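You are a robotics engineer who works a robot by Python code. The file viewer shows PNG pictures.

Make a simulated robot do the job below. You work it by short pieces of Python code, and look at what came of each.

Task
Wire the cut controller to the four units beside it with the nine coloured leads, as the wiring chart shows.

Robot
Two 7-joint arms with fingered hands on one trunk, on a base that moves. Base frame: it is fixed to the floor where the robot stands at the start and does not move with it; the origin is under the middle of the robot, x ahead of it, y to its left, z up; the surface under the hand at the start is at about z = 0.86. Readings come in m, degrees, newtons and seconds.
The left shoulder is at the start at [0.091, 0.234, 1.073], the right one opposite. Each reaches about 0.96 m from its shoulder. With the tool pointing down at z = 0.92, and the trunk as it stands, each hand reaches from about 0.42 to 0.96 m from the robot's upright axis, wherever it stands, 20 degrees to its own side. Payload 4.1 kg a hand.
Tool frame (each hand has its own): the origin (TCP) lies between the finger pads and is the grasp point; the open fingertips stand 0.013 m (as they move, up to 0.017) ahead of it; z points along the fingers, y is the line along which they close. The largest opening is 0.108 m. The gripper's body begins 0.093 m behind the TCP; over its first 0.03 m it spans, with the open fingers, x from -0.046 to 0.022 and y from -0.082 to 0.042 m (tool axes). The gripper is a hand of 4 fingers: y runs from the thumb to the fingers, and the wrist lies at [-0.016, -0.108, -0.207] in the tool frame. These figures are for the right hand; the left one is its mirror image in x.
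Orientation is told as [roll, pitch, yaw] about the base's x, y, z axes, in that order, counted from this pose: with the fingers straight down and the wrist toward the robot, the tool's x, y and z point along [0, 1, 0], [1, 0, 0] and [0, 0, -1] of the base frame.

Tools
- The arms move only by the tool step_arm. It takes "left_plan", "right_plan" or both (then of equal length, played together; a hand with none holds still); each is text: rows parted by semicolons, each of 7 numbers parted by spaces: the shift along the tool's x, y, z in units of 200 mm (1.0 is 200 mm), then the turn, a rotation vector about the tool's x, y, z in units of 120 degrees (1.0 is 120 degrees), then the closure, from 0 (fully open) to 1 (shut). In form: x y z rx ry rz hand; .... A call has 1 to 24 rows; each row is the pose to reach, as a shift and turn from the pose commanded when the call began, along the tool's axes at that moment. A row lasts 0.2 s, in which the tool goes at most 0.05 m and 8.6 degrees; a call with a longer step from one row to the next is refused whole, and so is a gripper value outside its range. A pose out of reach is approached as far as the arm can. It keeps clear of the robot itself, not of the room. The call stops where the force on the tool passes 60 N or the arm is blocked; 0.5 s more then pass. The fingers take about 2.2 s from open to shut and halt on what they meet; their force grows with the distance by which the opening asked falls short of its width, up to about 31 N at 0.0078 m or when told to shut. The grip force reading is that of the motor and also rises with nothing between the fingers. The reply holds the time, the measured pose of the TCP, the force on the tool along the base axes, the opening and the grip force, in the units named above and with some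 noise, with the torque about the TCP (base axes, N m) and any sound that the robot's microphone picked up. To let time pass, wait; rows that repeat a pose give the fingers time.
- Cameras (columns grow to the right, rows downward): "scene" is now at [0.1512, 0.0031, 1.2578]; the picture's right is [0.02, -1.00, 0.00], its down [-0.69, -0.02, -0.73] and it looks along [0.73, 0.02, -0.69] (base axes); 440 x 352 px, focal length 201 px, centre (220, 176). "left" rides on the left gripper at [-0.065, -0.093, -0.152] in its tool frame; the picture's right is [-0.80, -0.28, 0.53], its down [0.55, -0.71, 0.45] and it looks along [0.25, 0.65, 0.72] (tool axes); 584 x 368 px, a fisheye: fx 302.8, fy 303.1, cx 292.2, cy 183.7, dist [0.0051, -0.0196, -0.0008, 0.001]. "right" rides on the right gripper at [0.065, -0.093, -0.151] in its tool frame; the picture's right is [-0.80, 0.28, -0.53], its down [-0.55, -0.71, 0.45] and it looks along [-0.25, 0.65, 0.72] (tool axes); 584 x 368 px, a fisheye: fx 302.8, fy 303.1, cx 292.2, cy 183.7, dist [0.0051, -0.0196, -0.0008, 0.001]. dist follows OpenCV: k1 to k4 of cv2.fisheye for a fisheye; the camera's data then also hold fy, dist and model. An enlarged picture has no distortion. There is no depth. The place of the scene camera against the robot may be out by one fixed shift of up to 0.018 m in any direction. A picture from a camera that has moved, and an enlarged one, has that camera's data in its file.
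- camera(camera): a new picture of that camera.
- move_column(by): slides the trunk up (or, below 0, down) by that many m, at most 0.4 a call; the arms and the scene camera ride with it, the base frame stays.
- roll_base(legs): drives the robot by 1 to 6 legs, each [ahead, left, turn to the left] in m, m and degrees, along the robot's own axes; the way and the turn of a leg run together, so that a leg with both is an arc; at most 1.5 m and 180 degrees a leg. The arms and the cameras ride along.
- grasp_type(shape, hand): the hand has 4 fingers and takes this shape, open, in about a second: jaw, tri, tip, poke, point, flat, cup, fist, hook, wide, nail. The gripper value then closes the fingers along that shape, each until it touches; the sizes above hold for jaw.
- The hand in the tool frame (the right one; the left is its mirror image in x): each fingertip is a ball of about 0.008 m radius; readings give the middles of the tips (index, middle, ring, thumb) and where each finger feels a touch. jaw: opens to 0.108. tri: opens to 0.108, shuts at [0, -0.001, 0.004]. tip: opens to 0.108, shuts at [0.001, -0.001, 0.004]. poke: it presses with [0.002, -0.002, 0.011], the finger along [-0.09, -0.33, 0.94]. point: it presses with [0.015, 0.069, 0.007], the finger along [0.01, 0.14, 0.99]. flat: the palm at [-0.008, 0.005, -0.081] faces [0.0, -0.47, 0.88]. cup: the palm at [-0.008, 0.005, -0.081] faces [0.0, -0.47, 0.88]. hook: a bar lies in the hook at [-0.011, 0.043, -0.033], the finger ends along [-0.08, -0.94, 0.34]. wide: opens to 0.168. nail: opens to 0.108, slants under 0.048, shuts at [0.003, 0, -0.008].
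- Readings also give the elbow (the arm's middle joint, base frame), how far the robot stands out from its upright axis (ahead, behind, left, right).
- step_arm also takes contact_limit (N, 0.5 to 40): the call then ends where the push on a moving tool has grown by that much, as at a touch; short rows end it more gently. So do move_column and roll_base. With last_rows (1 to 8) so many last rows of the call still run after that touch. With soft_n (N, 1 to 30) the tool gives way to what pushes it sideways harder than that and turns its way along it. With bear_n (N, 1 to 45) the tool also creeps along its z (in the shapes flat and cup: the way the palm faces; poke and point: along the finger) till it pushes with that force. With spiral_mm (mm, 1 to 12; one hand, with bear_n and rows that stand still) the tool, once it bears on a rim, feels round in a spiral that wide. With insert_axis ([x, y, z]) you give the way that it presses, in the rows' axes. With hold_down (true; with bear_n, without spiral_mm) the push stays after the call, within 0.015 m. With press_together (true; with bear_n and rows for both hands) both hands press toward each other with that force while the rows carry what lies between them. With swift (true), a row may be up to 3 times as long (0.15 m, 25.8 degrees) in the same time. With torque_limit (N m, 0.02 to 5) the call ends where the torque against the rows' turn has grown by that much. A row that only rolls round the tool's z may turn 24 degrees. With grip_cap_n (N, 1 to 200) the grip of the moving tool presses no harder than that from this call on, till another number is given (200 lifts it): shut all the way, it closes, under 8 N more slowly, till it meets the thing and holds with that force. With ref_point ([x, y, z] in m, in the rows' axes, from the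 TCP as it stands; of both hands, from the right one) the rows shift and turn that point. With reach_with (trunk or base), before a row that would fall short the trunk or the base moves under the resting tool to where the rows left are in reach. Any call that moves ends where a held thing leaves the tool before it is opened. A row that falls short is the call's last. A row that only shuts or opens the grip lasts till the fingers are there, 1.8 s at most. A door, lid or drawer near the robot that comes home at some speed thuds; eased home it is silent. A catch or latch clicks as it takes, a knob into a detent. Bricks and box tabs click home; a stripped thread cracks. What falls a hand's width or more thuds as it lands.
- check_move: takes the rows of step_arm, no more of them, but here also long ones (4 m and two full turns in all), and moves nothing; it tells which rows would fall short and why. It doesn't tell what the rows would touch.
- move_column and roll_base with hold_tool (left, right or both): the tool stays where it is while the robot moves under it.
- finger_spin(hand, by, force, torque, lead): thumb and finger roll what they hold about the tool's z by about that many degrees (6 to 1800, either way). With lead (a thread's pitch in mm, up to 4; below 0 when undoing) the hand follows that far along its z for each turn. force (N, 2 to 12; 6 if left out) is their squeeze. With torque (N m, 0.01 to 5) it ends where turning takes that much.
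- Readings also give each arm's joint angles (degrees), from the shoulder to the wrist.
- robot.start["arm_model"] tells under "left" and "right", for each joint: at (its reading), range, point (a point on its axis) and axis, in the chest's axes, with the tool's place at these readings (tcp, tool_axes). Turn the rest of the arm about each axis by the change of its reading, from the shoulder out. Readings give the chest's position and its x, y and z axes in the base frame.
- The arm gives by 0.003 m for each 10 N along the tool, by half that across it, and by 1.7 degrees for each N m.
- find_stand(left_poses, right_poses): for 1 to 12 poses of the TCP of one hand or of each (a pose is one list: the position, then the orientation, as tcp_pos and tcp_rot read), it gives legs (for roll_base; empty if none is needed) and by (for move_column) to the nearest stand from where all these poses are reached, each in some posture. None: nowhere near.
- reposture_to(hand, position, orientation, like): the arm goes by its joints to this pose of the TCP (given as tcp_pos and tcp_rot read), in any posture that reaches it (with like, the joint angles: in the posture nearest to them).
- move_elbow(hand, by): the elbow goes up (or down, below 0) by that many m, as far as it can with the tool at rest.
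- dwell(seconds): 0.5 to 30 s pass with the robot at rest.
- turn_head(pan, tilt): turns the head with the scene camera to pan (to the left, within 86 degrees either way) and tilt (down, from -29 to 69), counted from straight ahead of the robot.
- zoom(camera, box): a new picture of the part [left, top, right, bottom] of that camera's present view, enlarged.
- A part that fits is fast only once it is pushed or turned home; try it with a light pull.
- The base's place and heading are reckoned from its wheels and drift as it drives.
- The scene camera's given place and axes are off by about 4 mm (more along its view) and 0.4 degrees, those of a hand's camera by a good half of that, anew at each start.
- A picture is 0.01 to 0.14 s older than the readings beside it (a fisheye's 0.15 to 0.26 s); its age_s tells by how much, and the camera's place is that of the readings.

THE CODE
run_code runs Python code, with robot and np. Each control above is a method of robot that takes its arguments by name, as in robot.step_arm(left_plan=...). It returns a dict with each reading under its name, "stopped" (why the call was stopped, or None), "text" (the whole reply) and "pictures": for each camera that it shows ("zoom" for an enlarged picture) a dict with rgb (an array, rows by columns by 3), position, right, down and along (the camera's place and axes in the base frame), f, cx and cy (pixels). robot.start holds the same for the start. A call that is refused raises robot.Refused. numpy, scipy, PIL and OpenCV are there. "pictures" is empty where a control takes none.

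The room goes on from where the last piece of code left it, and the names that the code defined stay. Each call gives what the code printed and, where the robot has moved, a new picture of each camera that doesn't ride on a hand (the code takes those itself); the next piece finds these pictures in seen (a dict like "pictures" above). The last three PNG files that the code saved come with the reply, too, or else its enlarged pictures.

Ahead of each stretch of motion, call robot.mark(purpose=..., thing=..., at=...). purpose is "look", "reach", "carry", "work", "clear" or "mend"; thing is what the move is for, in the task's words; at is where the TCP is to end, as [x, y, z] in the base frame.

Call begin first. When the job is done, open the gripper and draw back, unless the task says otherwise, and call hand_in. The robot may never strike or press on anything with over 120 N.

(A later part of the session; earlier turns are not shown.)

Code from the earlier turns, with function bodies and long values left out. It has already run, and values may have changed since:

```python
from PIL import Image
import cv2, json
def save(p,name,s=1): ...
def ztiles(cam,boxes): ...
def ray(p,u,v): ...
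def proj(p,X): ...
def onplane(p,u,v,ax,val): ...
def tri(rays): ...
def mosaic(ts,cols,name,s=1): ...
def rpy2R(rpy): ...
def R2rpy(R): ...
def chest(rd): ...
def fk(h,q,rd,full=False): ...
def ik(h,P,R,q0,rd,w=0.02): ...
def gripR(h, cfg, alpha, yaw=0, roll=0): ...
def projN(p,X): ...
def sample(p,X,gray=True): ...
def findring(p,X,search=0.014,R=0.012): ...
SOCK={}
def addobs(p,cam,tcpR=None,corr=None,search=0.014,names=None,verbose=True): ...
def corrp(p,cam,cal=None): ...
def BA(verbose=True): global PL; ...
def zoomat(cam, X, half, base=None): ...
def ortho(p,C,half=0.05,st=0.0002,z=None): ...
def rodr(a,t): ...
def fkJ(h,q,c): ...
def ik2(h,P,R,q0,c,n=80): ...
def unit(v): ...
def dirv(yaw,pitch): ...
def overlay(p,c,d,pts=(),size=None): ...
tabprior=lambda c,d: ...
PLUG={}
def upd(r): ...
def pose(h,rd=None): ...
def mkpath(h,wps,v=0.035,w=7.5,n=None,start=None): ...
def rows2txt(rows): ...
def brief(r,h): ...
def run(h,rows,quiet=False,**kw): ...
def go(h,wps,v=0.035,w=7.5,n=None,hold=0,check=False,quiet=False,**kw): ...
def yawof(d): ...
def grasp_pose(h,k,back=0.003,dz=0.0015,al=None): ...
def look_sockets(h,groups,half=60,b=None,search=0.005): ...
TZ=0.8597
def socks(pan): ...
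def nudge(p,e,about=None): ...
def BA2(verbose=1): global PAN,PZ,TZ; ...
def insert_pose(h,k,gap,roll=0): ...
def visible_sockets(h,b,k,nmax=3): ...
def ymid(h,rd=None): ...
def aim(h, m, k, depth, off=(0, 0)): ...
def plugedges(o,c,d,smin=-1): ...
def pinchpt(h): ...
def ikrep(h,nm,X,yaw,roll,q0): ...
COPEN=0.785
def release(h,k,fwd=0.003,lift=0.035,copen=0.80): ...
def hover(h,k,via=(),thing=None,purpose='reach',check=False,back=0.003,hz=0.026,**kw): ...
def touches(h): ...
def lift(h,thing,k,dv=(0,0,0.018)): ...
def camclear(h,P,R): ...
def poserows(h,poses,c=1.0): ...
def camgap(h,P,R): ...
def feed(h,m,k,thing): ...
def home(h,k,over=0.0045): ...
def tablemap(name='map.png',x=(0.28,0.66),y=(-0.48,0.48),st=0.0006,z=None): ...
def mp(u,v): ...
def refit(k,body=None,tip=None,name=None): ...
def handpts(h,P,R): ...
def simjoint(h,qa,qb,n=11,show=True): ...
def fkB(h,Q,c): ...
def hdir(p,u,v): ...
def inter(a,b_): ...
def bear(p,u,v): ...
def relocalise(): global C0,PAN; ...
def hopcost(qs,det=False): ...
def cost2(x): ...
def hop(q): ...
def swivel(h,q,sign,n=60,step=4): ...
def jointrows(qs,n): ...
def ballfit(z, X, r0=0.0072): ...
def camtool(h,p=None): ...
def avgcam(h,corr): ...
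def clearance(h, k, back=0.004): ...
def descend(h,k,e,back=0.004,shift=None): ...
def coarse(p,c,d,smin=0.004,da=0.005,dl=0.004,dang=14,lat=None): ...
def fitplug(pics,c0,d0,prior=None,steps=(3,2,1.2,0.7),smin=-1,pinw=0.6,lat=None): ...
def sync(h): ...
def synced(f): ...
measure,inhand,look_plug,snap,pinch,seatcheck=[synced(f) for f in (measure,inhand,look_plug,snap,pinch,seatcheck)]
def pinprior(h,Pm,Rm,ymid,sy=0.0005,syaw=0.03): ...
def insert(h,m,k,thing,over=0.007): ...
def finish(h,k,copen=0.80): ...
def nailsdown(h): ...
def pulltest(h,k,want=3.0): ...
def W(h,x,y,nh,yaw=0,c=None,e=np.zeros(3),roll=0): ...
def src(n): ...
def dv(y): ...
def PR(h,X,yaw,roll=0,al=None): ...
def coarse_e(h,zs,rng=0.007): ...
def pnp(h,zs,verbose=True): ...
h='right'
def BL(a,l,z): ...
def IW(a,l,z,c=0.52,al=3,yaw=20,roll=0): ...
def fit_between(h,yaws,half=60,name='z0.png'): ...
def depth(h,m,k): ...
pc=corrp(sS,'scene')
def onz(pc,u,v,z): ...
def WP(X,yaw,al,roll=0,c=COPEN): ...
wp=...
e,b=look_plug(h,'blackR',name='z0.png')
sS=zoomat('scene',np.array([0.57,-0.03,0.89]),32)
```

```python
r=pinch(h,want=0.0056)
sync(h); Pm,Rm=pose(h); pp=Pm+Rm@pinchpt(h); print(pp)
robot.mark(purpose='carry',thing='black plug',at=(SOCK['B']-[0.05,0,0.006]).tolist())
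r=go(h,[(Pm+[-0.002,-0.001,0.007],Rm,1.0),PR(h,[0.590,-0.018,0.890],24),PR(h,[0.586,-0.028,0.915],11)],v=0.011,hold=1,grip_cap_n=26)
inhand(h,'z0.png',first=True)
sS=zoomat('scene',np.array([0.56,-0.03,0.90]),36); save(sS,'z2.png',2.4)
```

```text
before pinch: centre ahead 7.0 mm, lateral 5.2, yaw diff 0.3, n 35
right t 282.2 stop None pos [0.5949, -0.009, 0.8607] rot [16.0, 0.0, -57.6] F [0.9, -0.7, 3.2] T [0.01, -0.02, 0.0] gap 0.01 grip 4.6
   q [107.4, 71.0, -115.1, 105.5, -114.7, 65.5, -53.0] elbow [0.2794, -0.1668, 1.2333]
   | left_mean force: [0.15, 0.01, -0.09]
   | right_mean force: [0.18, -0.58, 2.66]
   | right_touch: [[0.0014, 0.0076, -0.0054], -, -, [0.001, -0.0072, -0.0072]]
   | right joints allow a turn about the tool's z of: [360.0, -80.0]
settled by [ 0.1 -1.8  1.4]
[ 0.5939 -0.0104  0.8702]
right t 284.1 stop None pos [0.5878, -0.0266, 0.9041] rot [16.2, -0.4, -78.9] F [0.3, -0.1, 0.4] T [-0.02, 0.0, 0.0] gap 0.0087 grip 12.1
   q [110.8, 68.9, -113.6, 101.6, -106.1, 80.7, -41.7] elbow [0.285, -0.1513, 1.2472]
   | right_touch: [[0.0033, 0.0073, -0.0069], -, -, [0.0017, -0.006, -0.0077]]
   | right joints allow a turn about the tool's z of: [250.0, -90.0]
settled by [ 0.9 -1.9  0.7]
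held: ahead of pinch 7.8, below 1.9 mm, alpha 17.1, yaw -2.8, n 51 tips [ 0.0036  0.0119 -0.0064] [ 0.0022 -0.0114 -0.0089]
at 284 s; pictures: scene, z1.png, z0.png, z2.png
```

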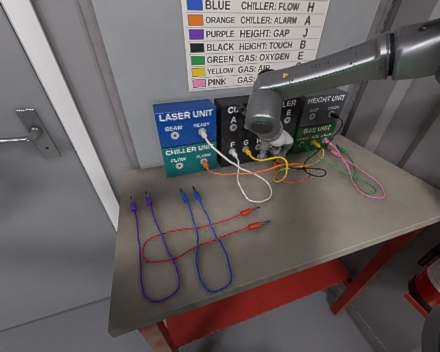

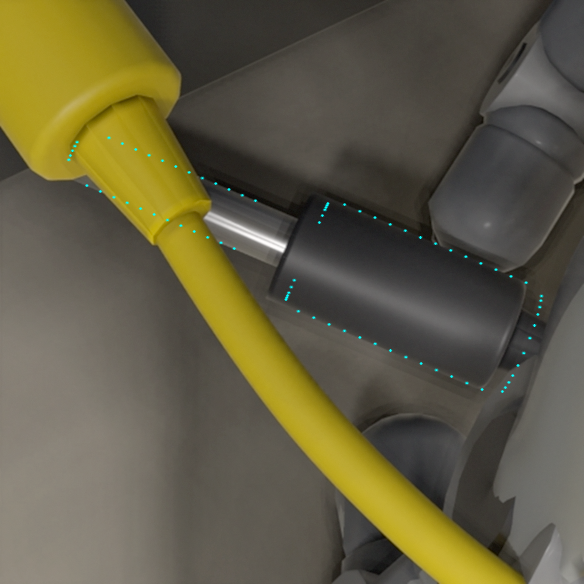

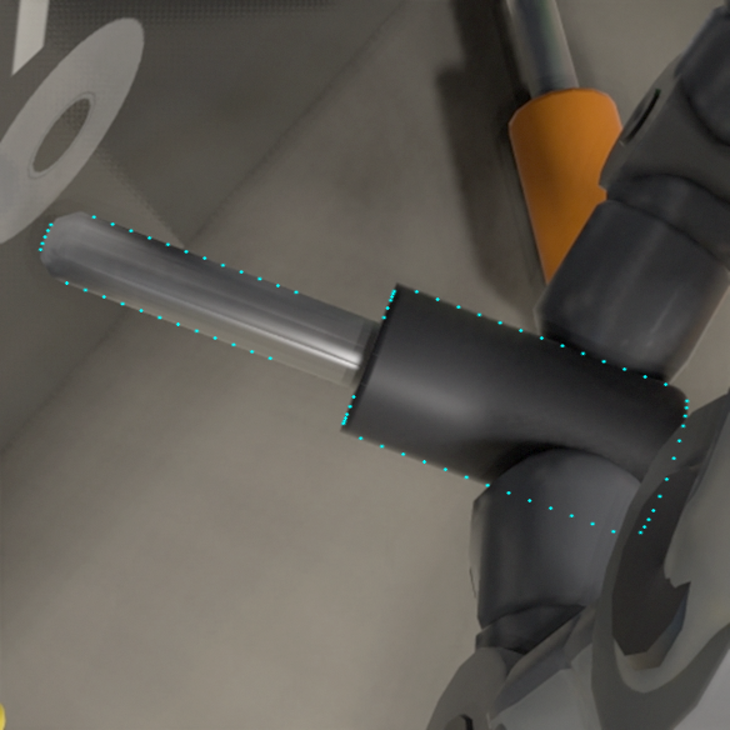

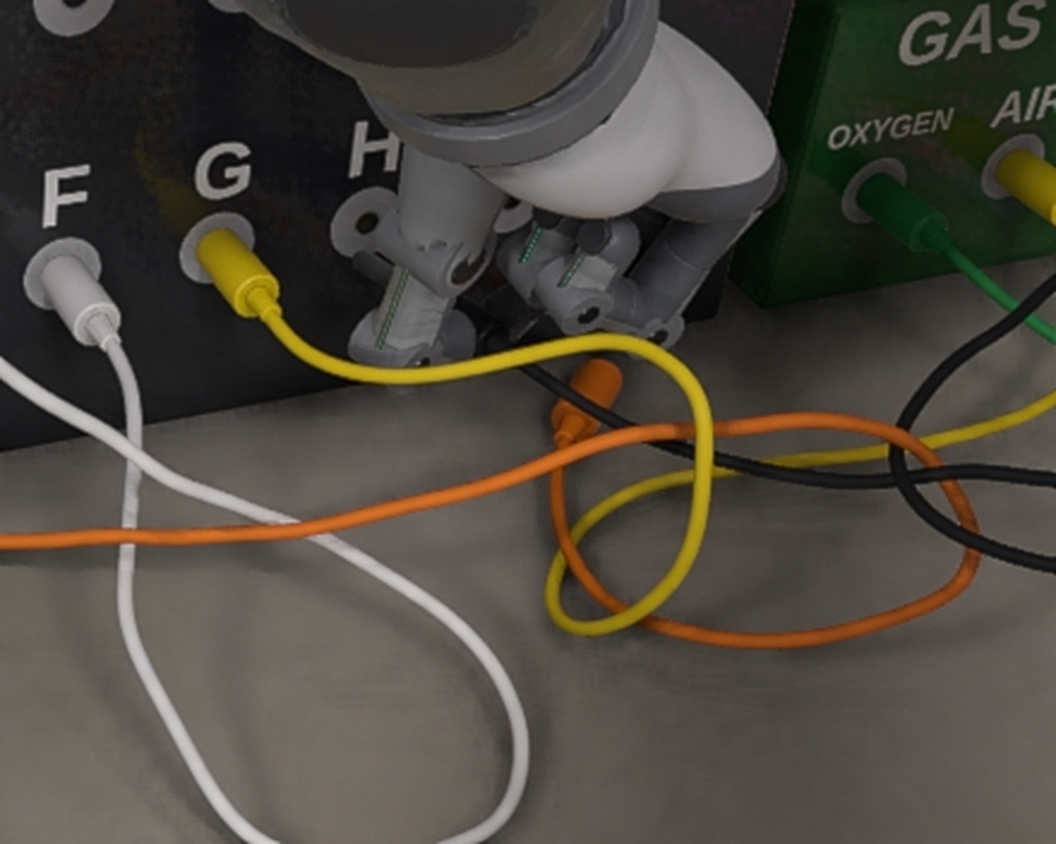

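```python
PLUG.pop('blackR',None); sync(h)
P,R=insert_pose(h,'B',0.009); print(P,R2rpy(R))
wp=[PR(h,[0.578,-0.026,0.945],4),PR(h,[0.573,0.005,0.988],-1),(P+[-0.003,-0.004,-0.001],R,1.0),(P,R,1.0)]
r=go(h,wp,v=0.018,hold=2)
m=measure(h,'B'); camclear(h,*aim(h,m,'B',0.03))
sS=zoomat('scene',np.array([0.56,-0.03,0.93]),42); save(sS,'z2.png',2.4)
```

```text
[0.5771 0.03   0.9997] [ 17.0822   0.0264 -92.7972]
right t 286.4 stop None pos [0.5753, 0.0318, 0.9994] rot [16.5, -0.3, -92.5] F [0.8, -0.1, -0.4] T [0.04, 0.0, -0.01] gap 0.0086 grip 11.8
   q [119.2, 61.9, -110.0, 95.8, -93.1, 96.7, -33.9] elbow [0.2969, -0.101, 1.2887]
   | left_mean force: [-0.14, -0.3, 0.0]
   | right_mean force: [0.0, 0.13, -0.29]
   | right_touch: [[0.0026, 0.0073, -0.0075], -, -, [0.0018, -0.0065, -0.0076]]
   | right joints allow a turn about the tool's z of: [230.0, -110.0]
settled by [ 1.1 -2.1  0.9]
coarse [-2.5 -1.  -3. ]
pnp [('B', 72), ('H', 50), ('J', 67), ('A', 72), ('C', 72), ('D', 61), ('J', 72), ('K', 69), ('C', 58), ('D', 72), ('E', 68), ('K', 72)] [-3.15  0.6  -0.77  2.18 -1.57  1.12] res 0.8
tool (array([ 0.0099, -0.0003, -0.0033]), array([ 0.9541, -0.0534,  0.2948])) n 43 | tip-socket mm [-12.64   0.82  -1.07] yaw,pitch 0.6 -0.51
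camera housing: gap to panel -18.9 mm, lowest z 1.154, optical centre gap -3.5
at 287 s; pictures: scene, z0.png, z2.png
```

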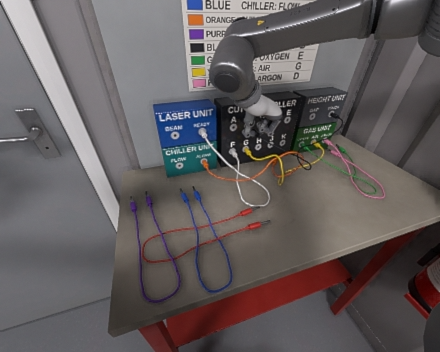

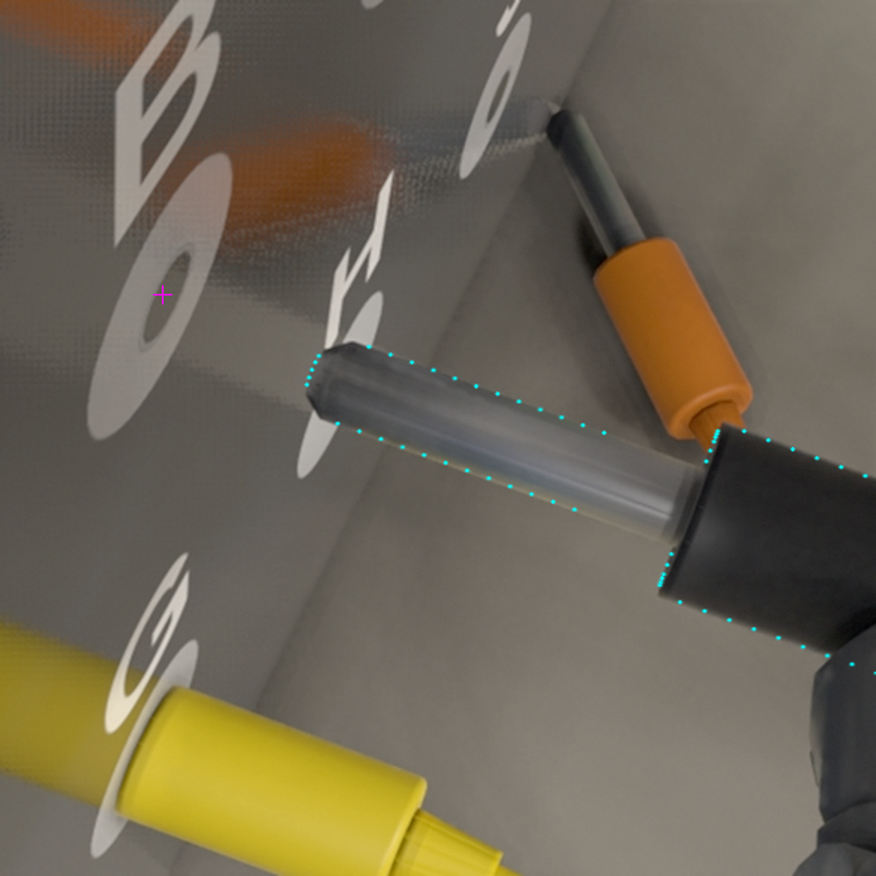

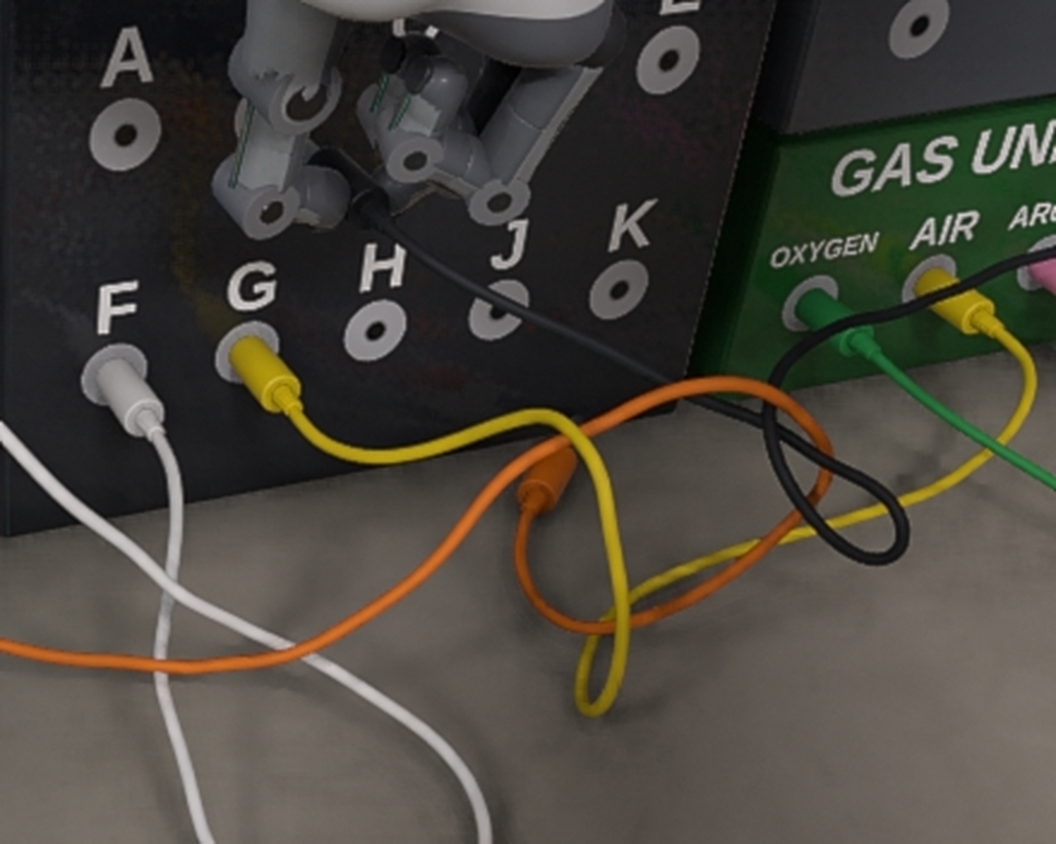

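```python
ok=insert(h,m,'B','black plug'); print(ok); depth(h,m,'B')
s=zoomat('scene',SOCK['B']-[0.02,0,0],20); save(s,'z2.png',2)
```

```text
right t 288.9 stop None pos [0.6, 0.0302, 0.9995] rot [17.3, -0.1, -93.5] F [-3.1, -0.8, -1.4] T [-0.01, 0.01, -0.05] gap 0.0084 grip 18.6
   q [117.9, 59.8, -109.8, 90.7, -93.8, 96.0, -35.6] elbow [0.3089, -0.0939, 1.2885]
   | right_touch: [[0.003, 0.0075, -0.0071], -, -, [0.0017, -0.0066, -0.0086]]
   | right joints allow a turn about the tool's z of: [230.0, -110.0]
depth by readings 10.9 mm
lean 0.0 cam gap 50.0
right t 290.8 stop stopped in row 7 (right hand): the force on the tool changed by as much as was asked; the commanded pose now lies on the row's line, as far along as the tool got pos [0.6123, 0.03, 1.0001] rot [17.4, -0.1, -93.4] F [-2.8, -0.2, -1.3] T [0.01, -0.02, 0.0] gap 0.0076 grip 25.6
   q [117.3, 58.8, -109.5, 88.2, -94.1, 95.6, -37.0] elbow [0.3163, -0.0896, 1.284]
   | right_touch: [[0.0018, 0.007, -0.0073], -, -, [0.0026, -0.0065, -0.0082]]
   | right joints allow a turn about the tool's z of: [230.0, -110.0]
   | stopped in row 7 (right hand): the force on the tool changed by as much as was asked; the commanded pose now lies on the row's line, as far along as the tool got
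settled by [0.1 1.1 1.3]
False
depth est [23.3  1.4  0.8]
at 291 s; pictures: scene, z0.png, z2.png
```

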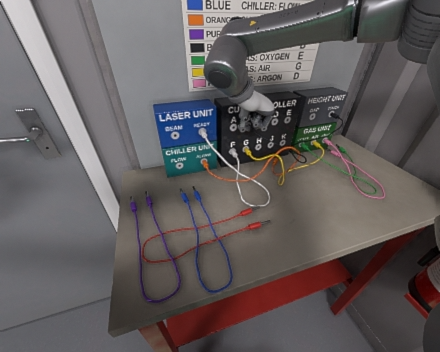

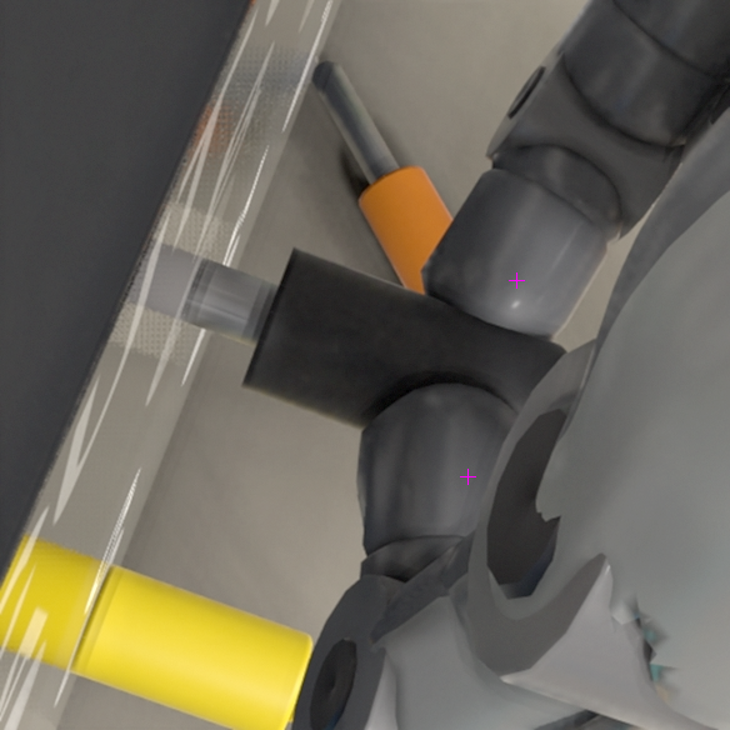

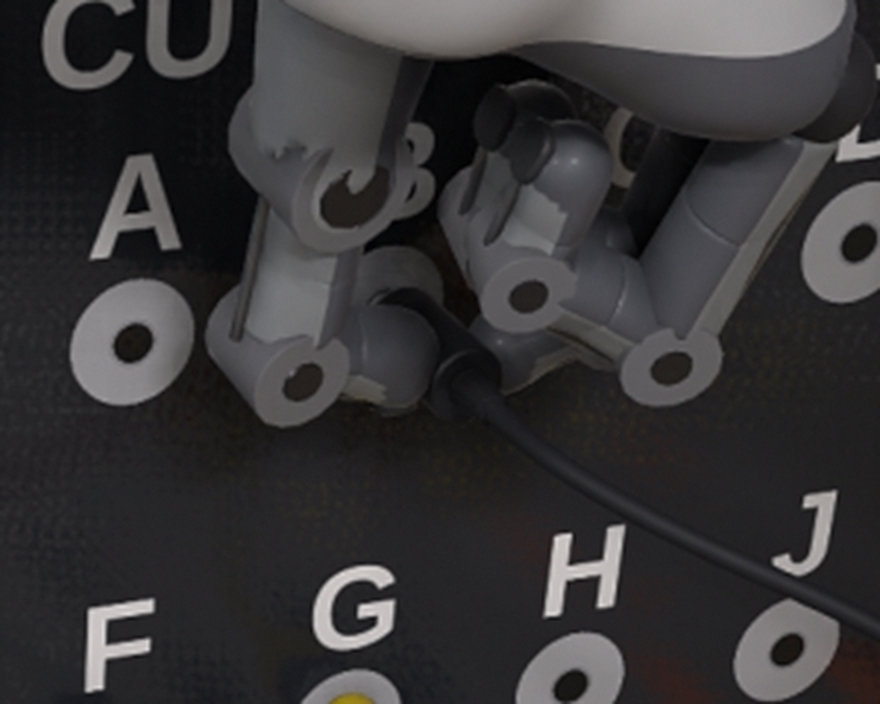

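```python
def pushon(h,rem,over=0.008,lim=19):
    sync(h); Pm,Rm=pose(h)
    ps=[(Pm+[s,0,0],Rm) for s in list(np.arange(0.003,rem+over,0.002))+[rem+over]*3]
    r=run(h,poserows(h,ps),contact_limit=lim); snap(h,'z0.png'); return 'snap' in r['text']
print(pushon(h,0.0075)); depth(h,m,'B')
```

```text
right t 293.3 stop None pos [0.6213, 0.0295, 1.0003] rot [17.3, -0.1, -93.5] F [-19.1, -0.9, 0.3] T [0.0, -0.12, -0.01] gap 0.0071 grip 26.2
   q [116.5, 57.5, -109.3, 85.1, -94.2, 95.3, -38.8] elbow [0.3204, -0.0826, 1.28]
   | left_mean force: [-0.07, 0.22, -0.17]
   | right_mean force: [-18.29, -0.42, 0.37]
   | right_touch: [[0.0023, 0.0073, -0.0071], -, -, [0.0011, -0.0057, -0.0053]]
   | right joints allow a turn about the tool's z of: [230.0, -110.0]
   | heard: snap
settled by [1.7 0.  0.9]
True
depth est [33.9 -0.3  0.5]
at 293 s; pictures: scene, z0.png
```

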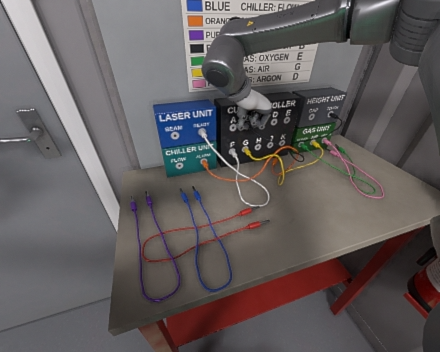

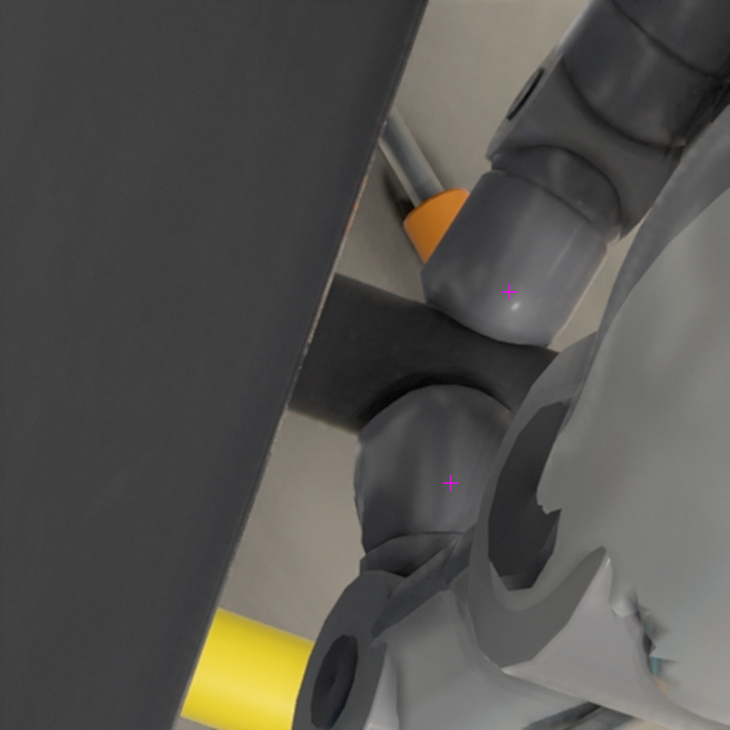

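```python
print(finish(h,'B',copen=COPEN))
sync(h); b=robot.camera(camera=h)['pictures'][h]
z=zoomat(h,SOCK['B']-[0.01,0,0],45,b); save(z,'z1.png',1.3)
tablemap()
sS=zoomat('scene',np.array([0.56,-0.03,0.93]),42); save(sS,'z2.png',2.4)
```

```text
right t 295.0 stop None pos [0.6205, 0.0315, 1.0005] rot [17.4, -0.1, -93.5] F [7.1, -2.4, 0.1] T [-0.02, 0.04, -0.07] gap 0.0065 grip 25.8
   q [116.9, 58.2, -109.2, 86.6, -94.3, 95.6, -37.9] elbow [0.3196, -0.0869, 1.2793]
   | left_mean force: [-0.16, -0.3, -0.08]
   | right_mean force: [5.78, -1.56, 0.53]
   | right_touch: [[0.0024, 0.0077, -0.0062], -, -, [0.0014, -0.0047, -0.0046]]
   | right joints allow a turn about the tool's z of: [230.0, -110.0]
settled by [ 0.5 -2.2  1.6]
pull 5.8 N
right t 297.7 stop None pos [0.5951, 0.0308, 1.0328] rot [17.4, 0.0, -93.4] F [-0.6, -0.2, -0.2] T [-0.05, 0.02, 0.0] gap 0.024 grip 0.1
   q [120.3, 60.9, -108.2, 89.9, -92.9, 98.9, -38.2] elbow [0.2997, -0.0967, 1.2968]
   | right joints allow a turn about the tool's z of: [230.0, -120.0]
True
settled by [ 1.4 -0.9  1.6]
at 298 s; pictures: scene, z1.png, map.png, z2.png
```

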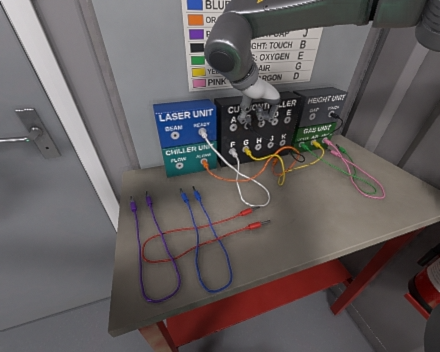

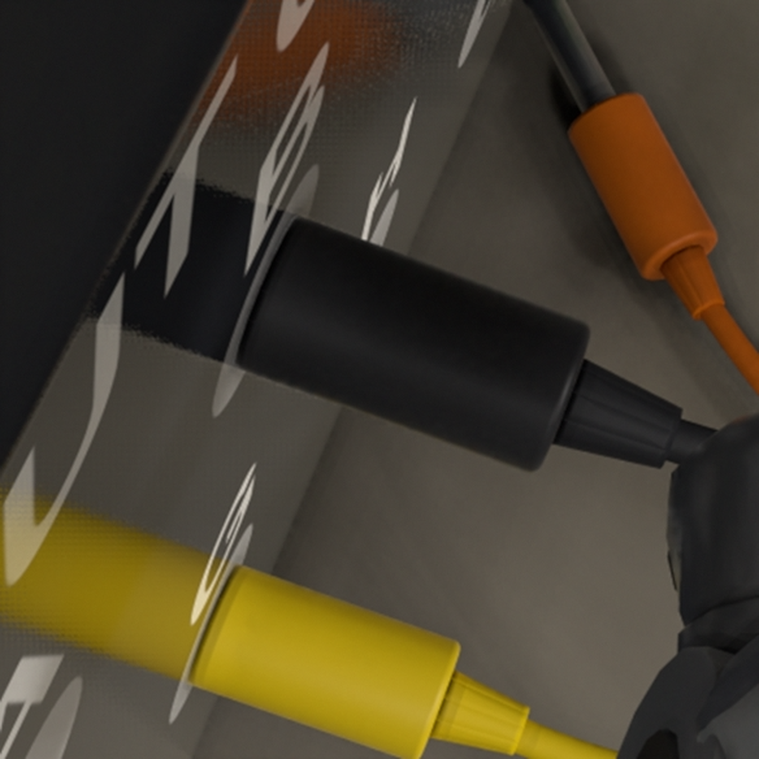

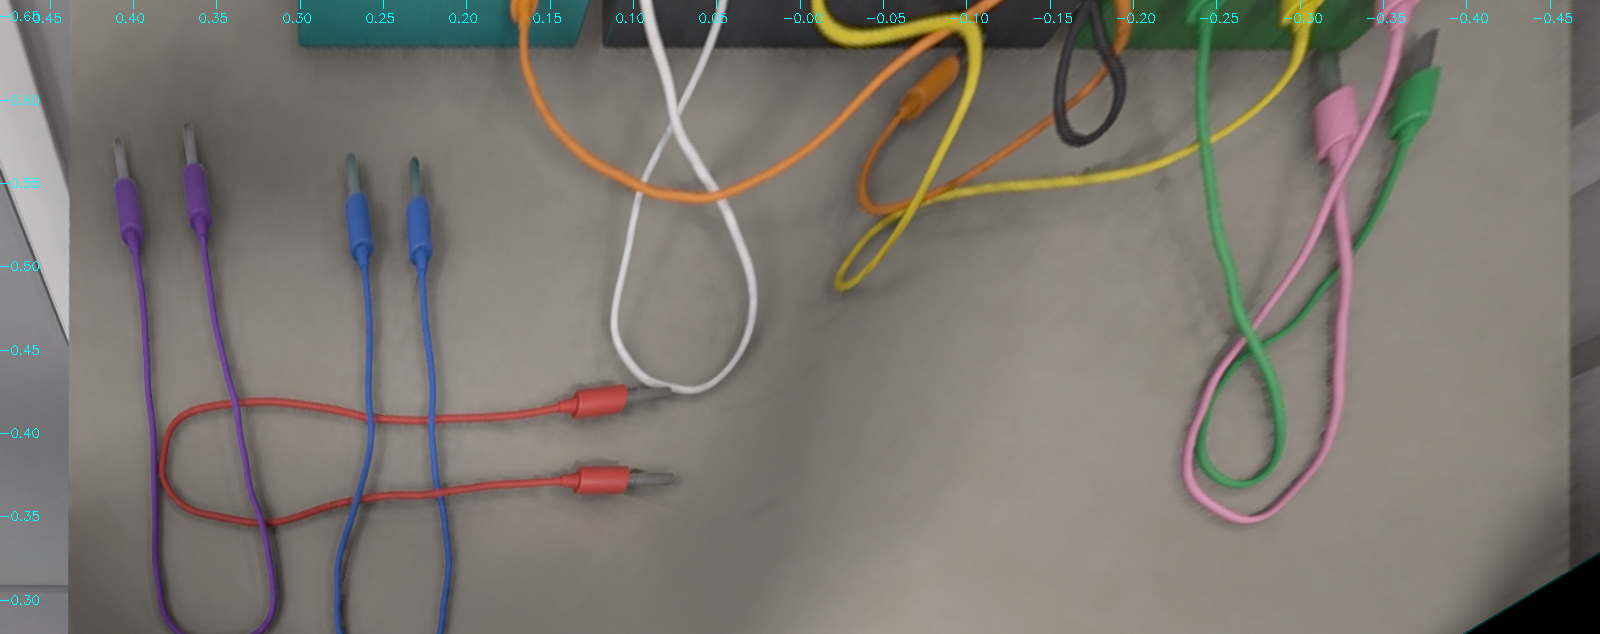

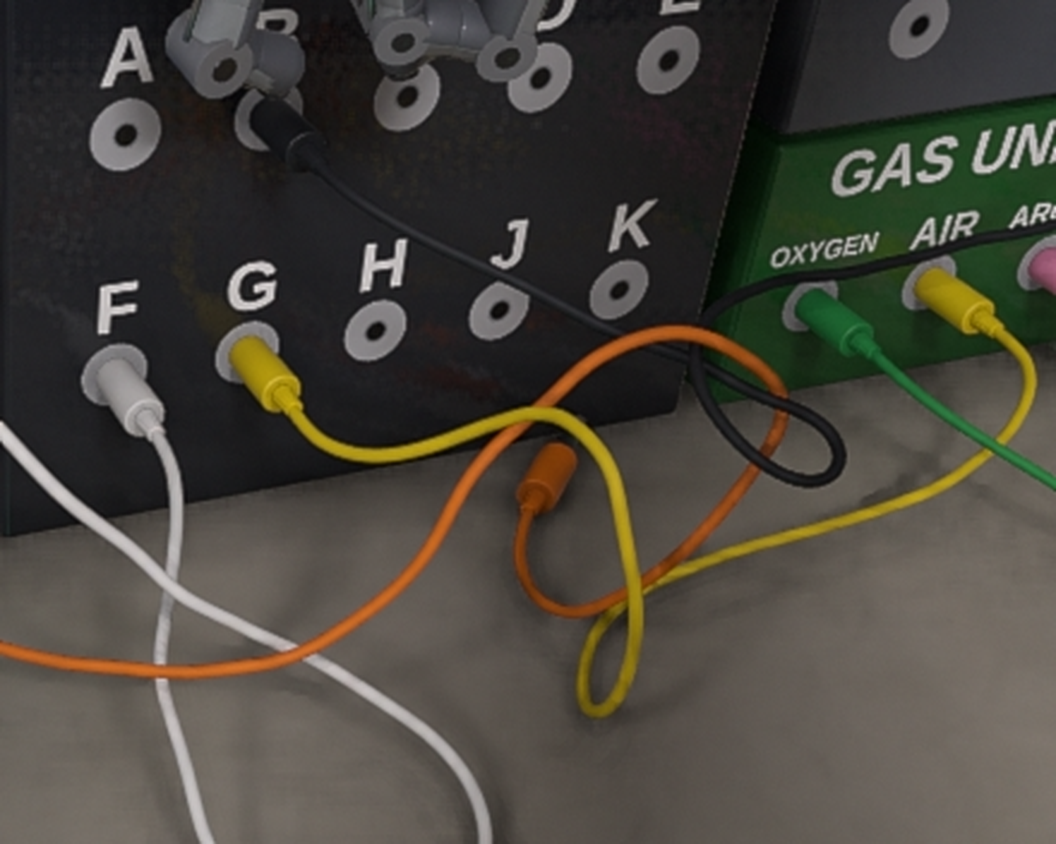

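```python
sync(h); bH=robot.camera(camera=h)['pictures'][h]
im=(255*(np.asarray(bH['rgb'])/255.)**0.7).astype(np.uint8); Image.fromarray(im).resize((584*3,368*3),Image.LANCZOS).save('z1.png')
PLUG['orangeL']=(np.array([0.604,-0.078,0.868]),dv(-42))
e,b=look_plug(h,'orangeL',name='z0.png',half=35); print(PLUG['orangeL'])
```

```text
coarse [-2.5  2.   0. ]
pnp [('C', 50), ('J', 55), ('K', 51), ('C', 50), ('D', 60), ('J', 52), ('K', 51), ('J', 54)] [-2.84  1.28 -0.75  1.96 -2.1   1.88] res 0.5
orangeL moved mm [2.8 1.4 0.1] yaw -42.0 -> -47.1 n 39
(array([ 0.6068, -0.0766,  0.8681]), array([ 0.681 , -0.7323, -0.0047]))
at 298 s; pictures: z1.png, z0.png
```

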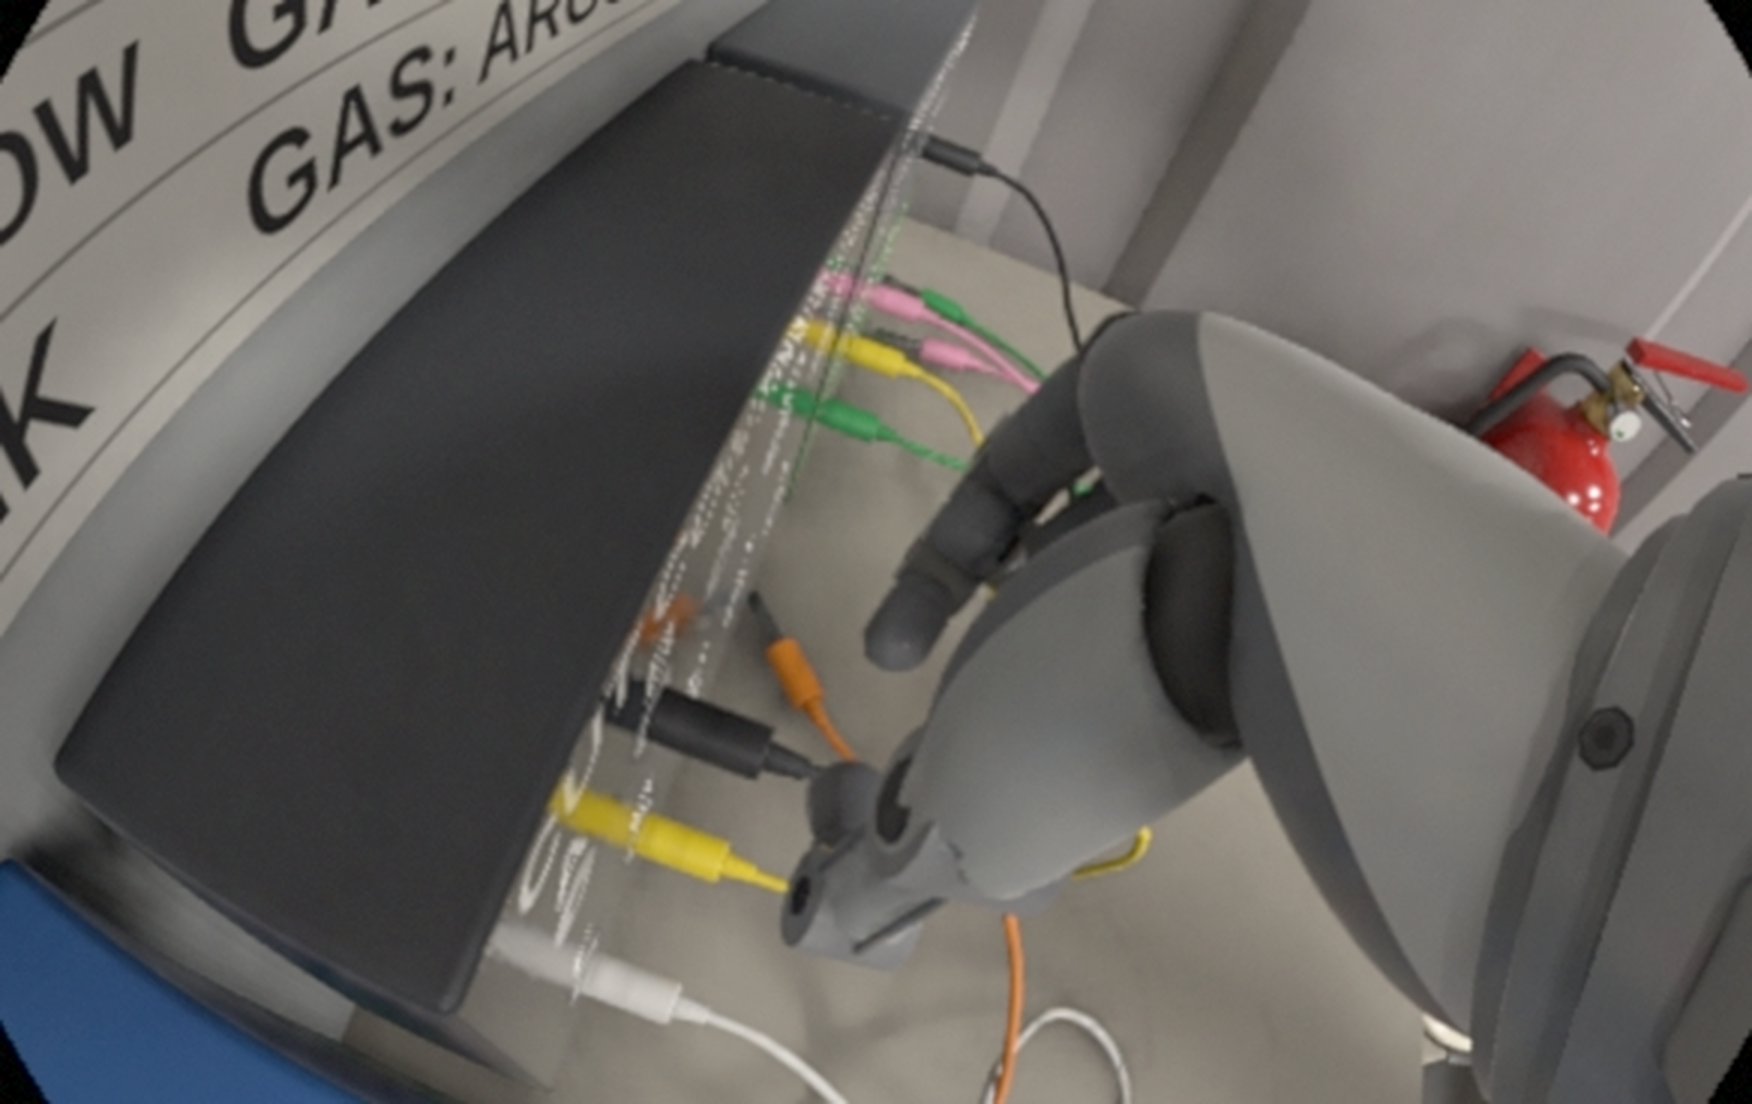

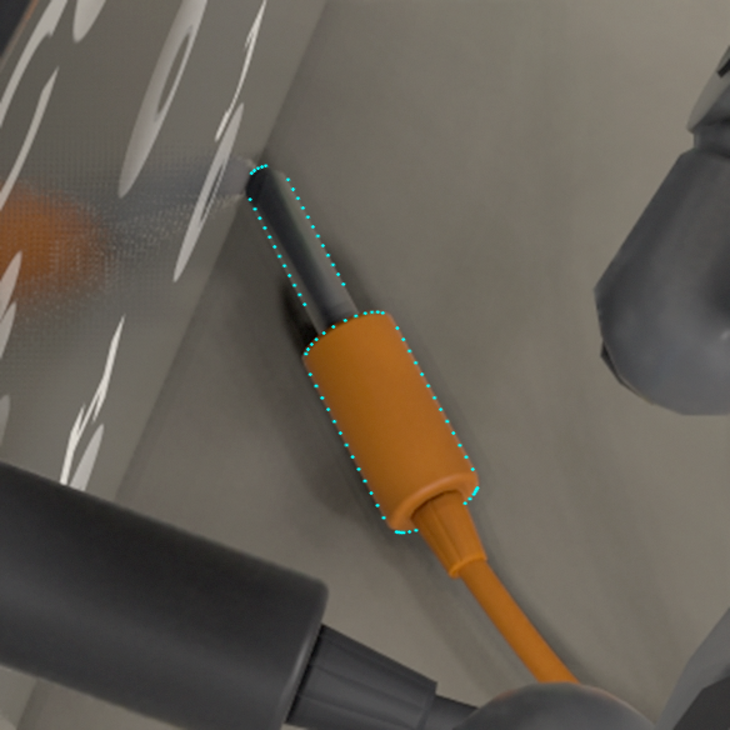

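```python
pc=corrp(sS,'scene'); pH=nudge(corrp(bH,h),e,pose(h)[0])
im=cv2.resize((255*(np.asarray(bH['rgb'])/255.)**0.7).astype(np.uint8),(584*3,368*3),interpolation=cv2.INTER_CUBIC)
for nm,col,pts in (('black',(0,255,255),[(345,195),(420,243),(520,290),(620,333),(690,355),(770,285),(900,263),(1040,235)]),('orange',(255,0,255),[(430,550),(520,425),(670,330),(780,410),(690,550)]),('yellow',(0,255,0),[(380,455),(540,412),(620,510)])):
    for u,v in pts:
        Xs=[onz(pc,u/2.4,v/2.4,z) for z in (0.90,0.92,0.94,0.96,0.98,1.0)]
        print(nm,(u,v),[tuple(np.round(X[:2],3).tolist()) for X in Xs])
        for X in Xs:
            if X[0]<0.635:
                a=(proj(pH,X)*3).astype(int); cv2.circle(im,tuple(int(t) for t in a),3,col,-1); cv2.putText(im,'%.2f'%X[2],(int(a[0])+4,int(a[1])),0,0.4,col,1)
Image.fromarray(im[100:1100,600:1500]).save('z1.png')
s=zoomat('scene',np.array([0.60,0.12,1.17]),30); save(s,'z2.png',2)
```

```text
black (345, 195) [(0.776, -0.077), (0.739, -0.056), (0.702, -0.036), (0.665, -0.015), (0.628, 0.006), (0.591, 0.026)]
black (420, 243) [(0.729, -0.086), (0.694, -0.065), (0.66, -0.044), (0.625, -0.023), (0.591, -0.001), (0.557, 0.02)]
black (520, 290) [(0.682, -0.104), (0.651, -0.082), (0.619, -0.059), (0.587, -0.037), (0.555, -0.015), (0.523, 0.007)]
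black (620, 333) [(0.642, -0.122), (0.613, -0.099), (0.583, -0.076), (0.553, -0.052), (0.523, -0.029), (0.494, -0.006)]
black (690, 355) [(0.621, -0.137), (0.592, -0.113), (0.564, -0.089), (0.535, -0.065), (0.507, -0.041), (0.478, -0.017)]
black (770, 285) [(0.657, -0.196), (0.626, -0.169), (0.596, -0.142), (0.565, -0.115), (0.535, -0.087), (0.504, -0.06)]
black (900, 263) [(0.656, -0.254), (0.626, -0.224), (0.595, -0.194), (0.565, -0.163), (0.534, -0.133), (0.504, -0.103)]
black (1040, 235) [(0.659, -0.323), (0.628, -0.289), (0.598, -0.255), (0.567, -0.22), (0.536, -0.186), (0.506, -0.152)]
orange (430, 550) [(0.542, 0.009), (0.518, 0.025), (0.494, 0.041), (0.469, 0.057), (0.445, 0.073), (0.421, 0.089)]
orange (520, 425) [(0.598, -0.055), (0.571, -0.035), (0.543, -0.016), (0.516, 0.003), (0.489, 0.023), (0.461, 0.042)]
orange (670, 330) [(0.639, -0.14), (0.609, -0.116), (0.58, -0.092), (0.55, -0.068), (0.521, -0.044), (0.491, -0.02)]
orange (780, 410) [(0.579, -0.145), (0.552, -0.12), (0.526, -0.096), (0.5, -0.072), (0.474, -0.047), (0.448, -0.023)]
orange (690, 550) [(0.517, -0.068), (0.494, -0.048), (0.471, -0.028), (0.448, -0.007), (0.425, 0.013), (0.403, 0.033)]
yellow (380, 455) [(0.596, -0.001), (0.569, 0.016), (0.541, 0.032), (0.514, 0.048), (0.487, 0.065), (0.46, 0.081)]
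yellow (540, 412) [(0.603, -0.066), (0.576, -0.046), (0.548, -0.026), (0.52, -0.006), (0.493, 0.014), (0.465, 0.034)]
yellow (620, 510) [(0.543, -0.059), (0.518, -0.04), (0.494, -0.02), (0.47, -0.0), (0.446, 0.019), (0.421, 0.039)]
at 298 s; pictures: z1.png, z2.png
```

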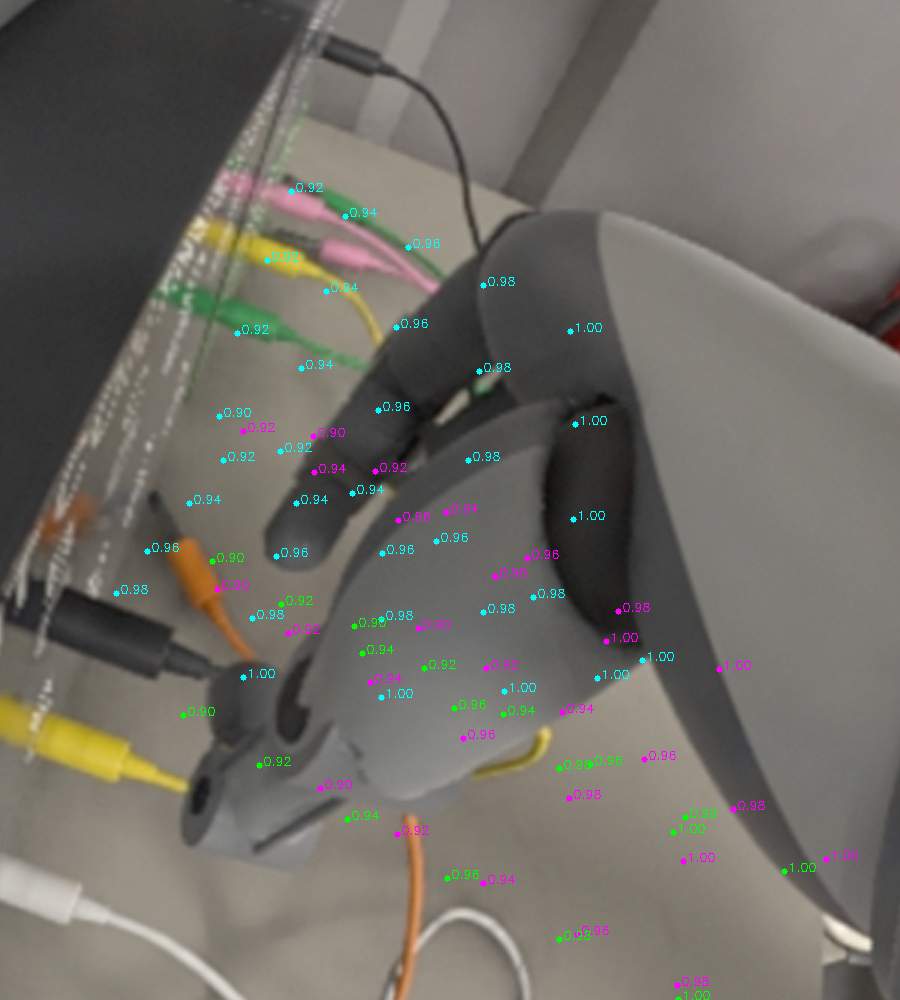

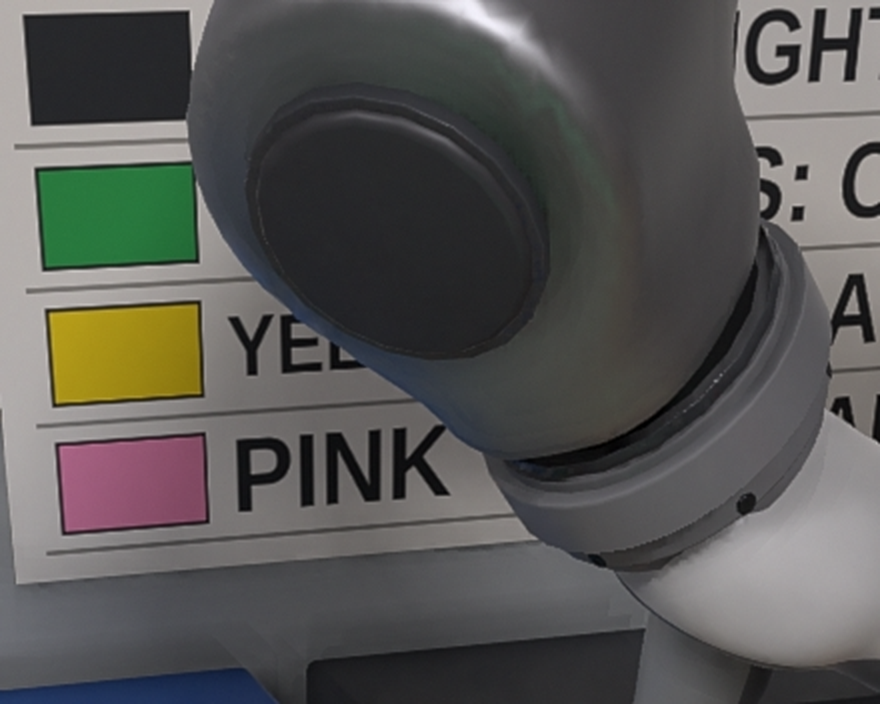

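```python
sync(h); c0,d0=PLUG['orangeL']; m0=np.cross([0,0,1],d0); AL=26
def TW(a,l,z,c=0.52,al=26,yaw=4,roll=1):
    f=(c-0.52)/0.265; t=(1-f)*np.array([-0.002,-0.0341,-0.0069])+f*np.array([-0.0001,-0.0203,-0.0101]); R=gripR(h,'I',al,yaw,roll)
    X=c0+a*1e-3*d0+l*1e-3*m0; X[2]=TZ+0.008+z*1e-3
    return (X-R@t-e[:3],R,c)
wp=[WP([0.604,-0.04,1.04],-1,18,0,0.70),WP([0.614,-0.087,1.005],3,20,1,0.58),TW(-10,19,70,al=25),TW(-10,19,22)]
for w in wp: print(np.round(w[0],3),end=' '); camclear(h,w[0]+e[:3],w[1])
go(h,wp,v=0.02,hold=2,check=True)
robot.mark(purpose='reach',thing='orange plug',at=TW(-12,-10,2)[0].tolist())
r=go(h,wp,v=0.02,hold=2)
e,b=look_plug(h,'orangeL',name='z0.png',half=60); save(b,'z1.png',2)
sS=zoomat('scene',np.array([0.56,-0.05,0.95]),45); save(sS,'z2.png',2.4)
```

```text
[ 0.605 -0.041  1.032] camera housing: gap to panel 4.6 mm, lowest z 1.184, optical centre gap 19.5
[ 0.615 -0.088  0.997] camera housing: gap to panel 6.7 mm, lowest z 1.152, optical centre gap 21.2
[ 0.624 -0.091  0.934] camera housing: gap to panel 14.3 mm, lowest z 1.090, optical centre gap 28.7
[ 0.624 -0.091  0.886] camera housing: gap to panel 17.1 mm, lowest z 1.042, optical centre gap 31.5
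16 rows: every row is in reach
right fingertips at the last pose, as now bent (base frame): [[0.622, -0.11, 0.892], [0.591, -0.088, 0.926], [0.571, -0.087, 0.927], [0.617, -0.07, 0.893]]
right t 301.0 stop None pos [0.6204, -0.0903, 0.8838] rot [25.9, 1.1, -86.3] F [-0.1, 0.3, -0.3] T [0.0, -0.02, -0.02] gap 0.0512 grip 0.1
   q [105.6, 72.4, -113.5, 97.3, -113.3, 74.5, -34.4] elbow [0.2777, -0.1754, 1.2224]
   | left_mean force: [-0.01, -0.37, 0.23]
   | right_mean force: [0.19, 0.25, 0.01]
   | right joints allow a turn about the tool's z of: [360.0, -160.0]
settled by [1.6 1.  2.7]
coarse [-2.5 -0.5  0. ]
pnp [('J', 72), ('K', 54), ('H', 72)] [-1.89 -1.43 -2.16 -0.16 -0.03  1.4 ] res 0.2
orangeL moved mm [-0.4 -0.7  0. ] yaw -47.1 -> -46.4 n 40
at 301 s; pictures: scene, z0.png, z1.png, z2.png
```

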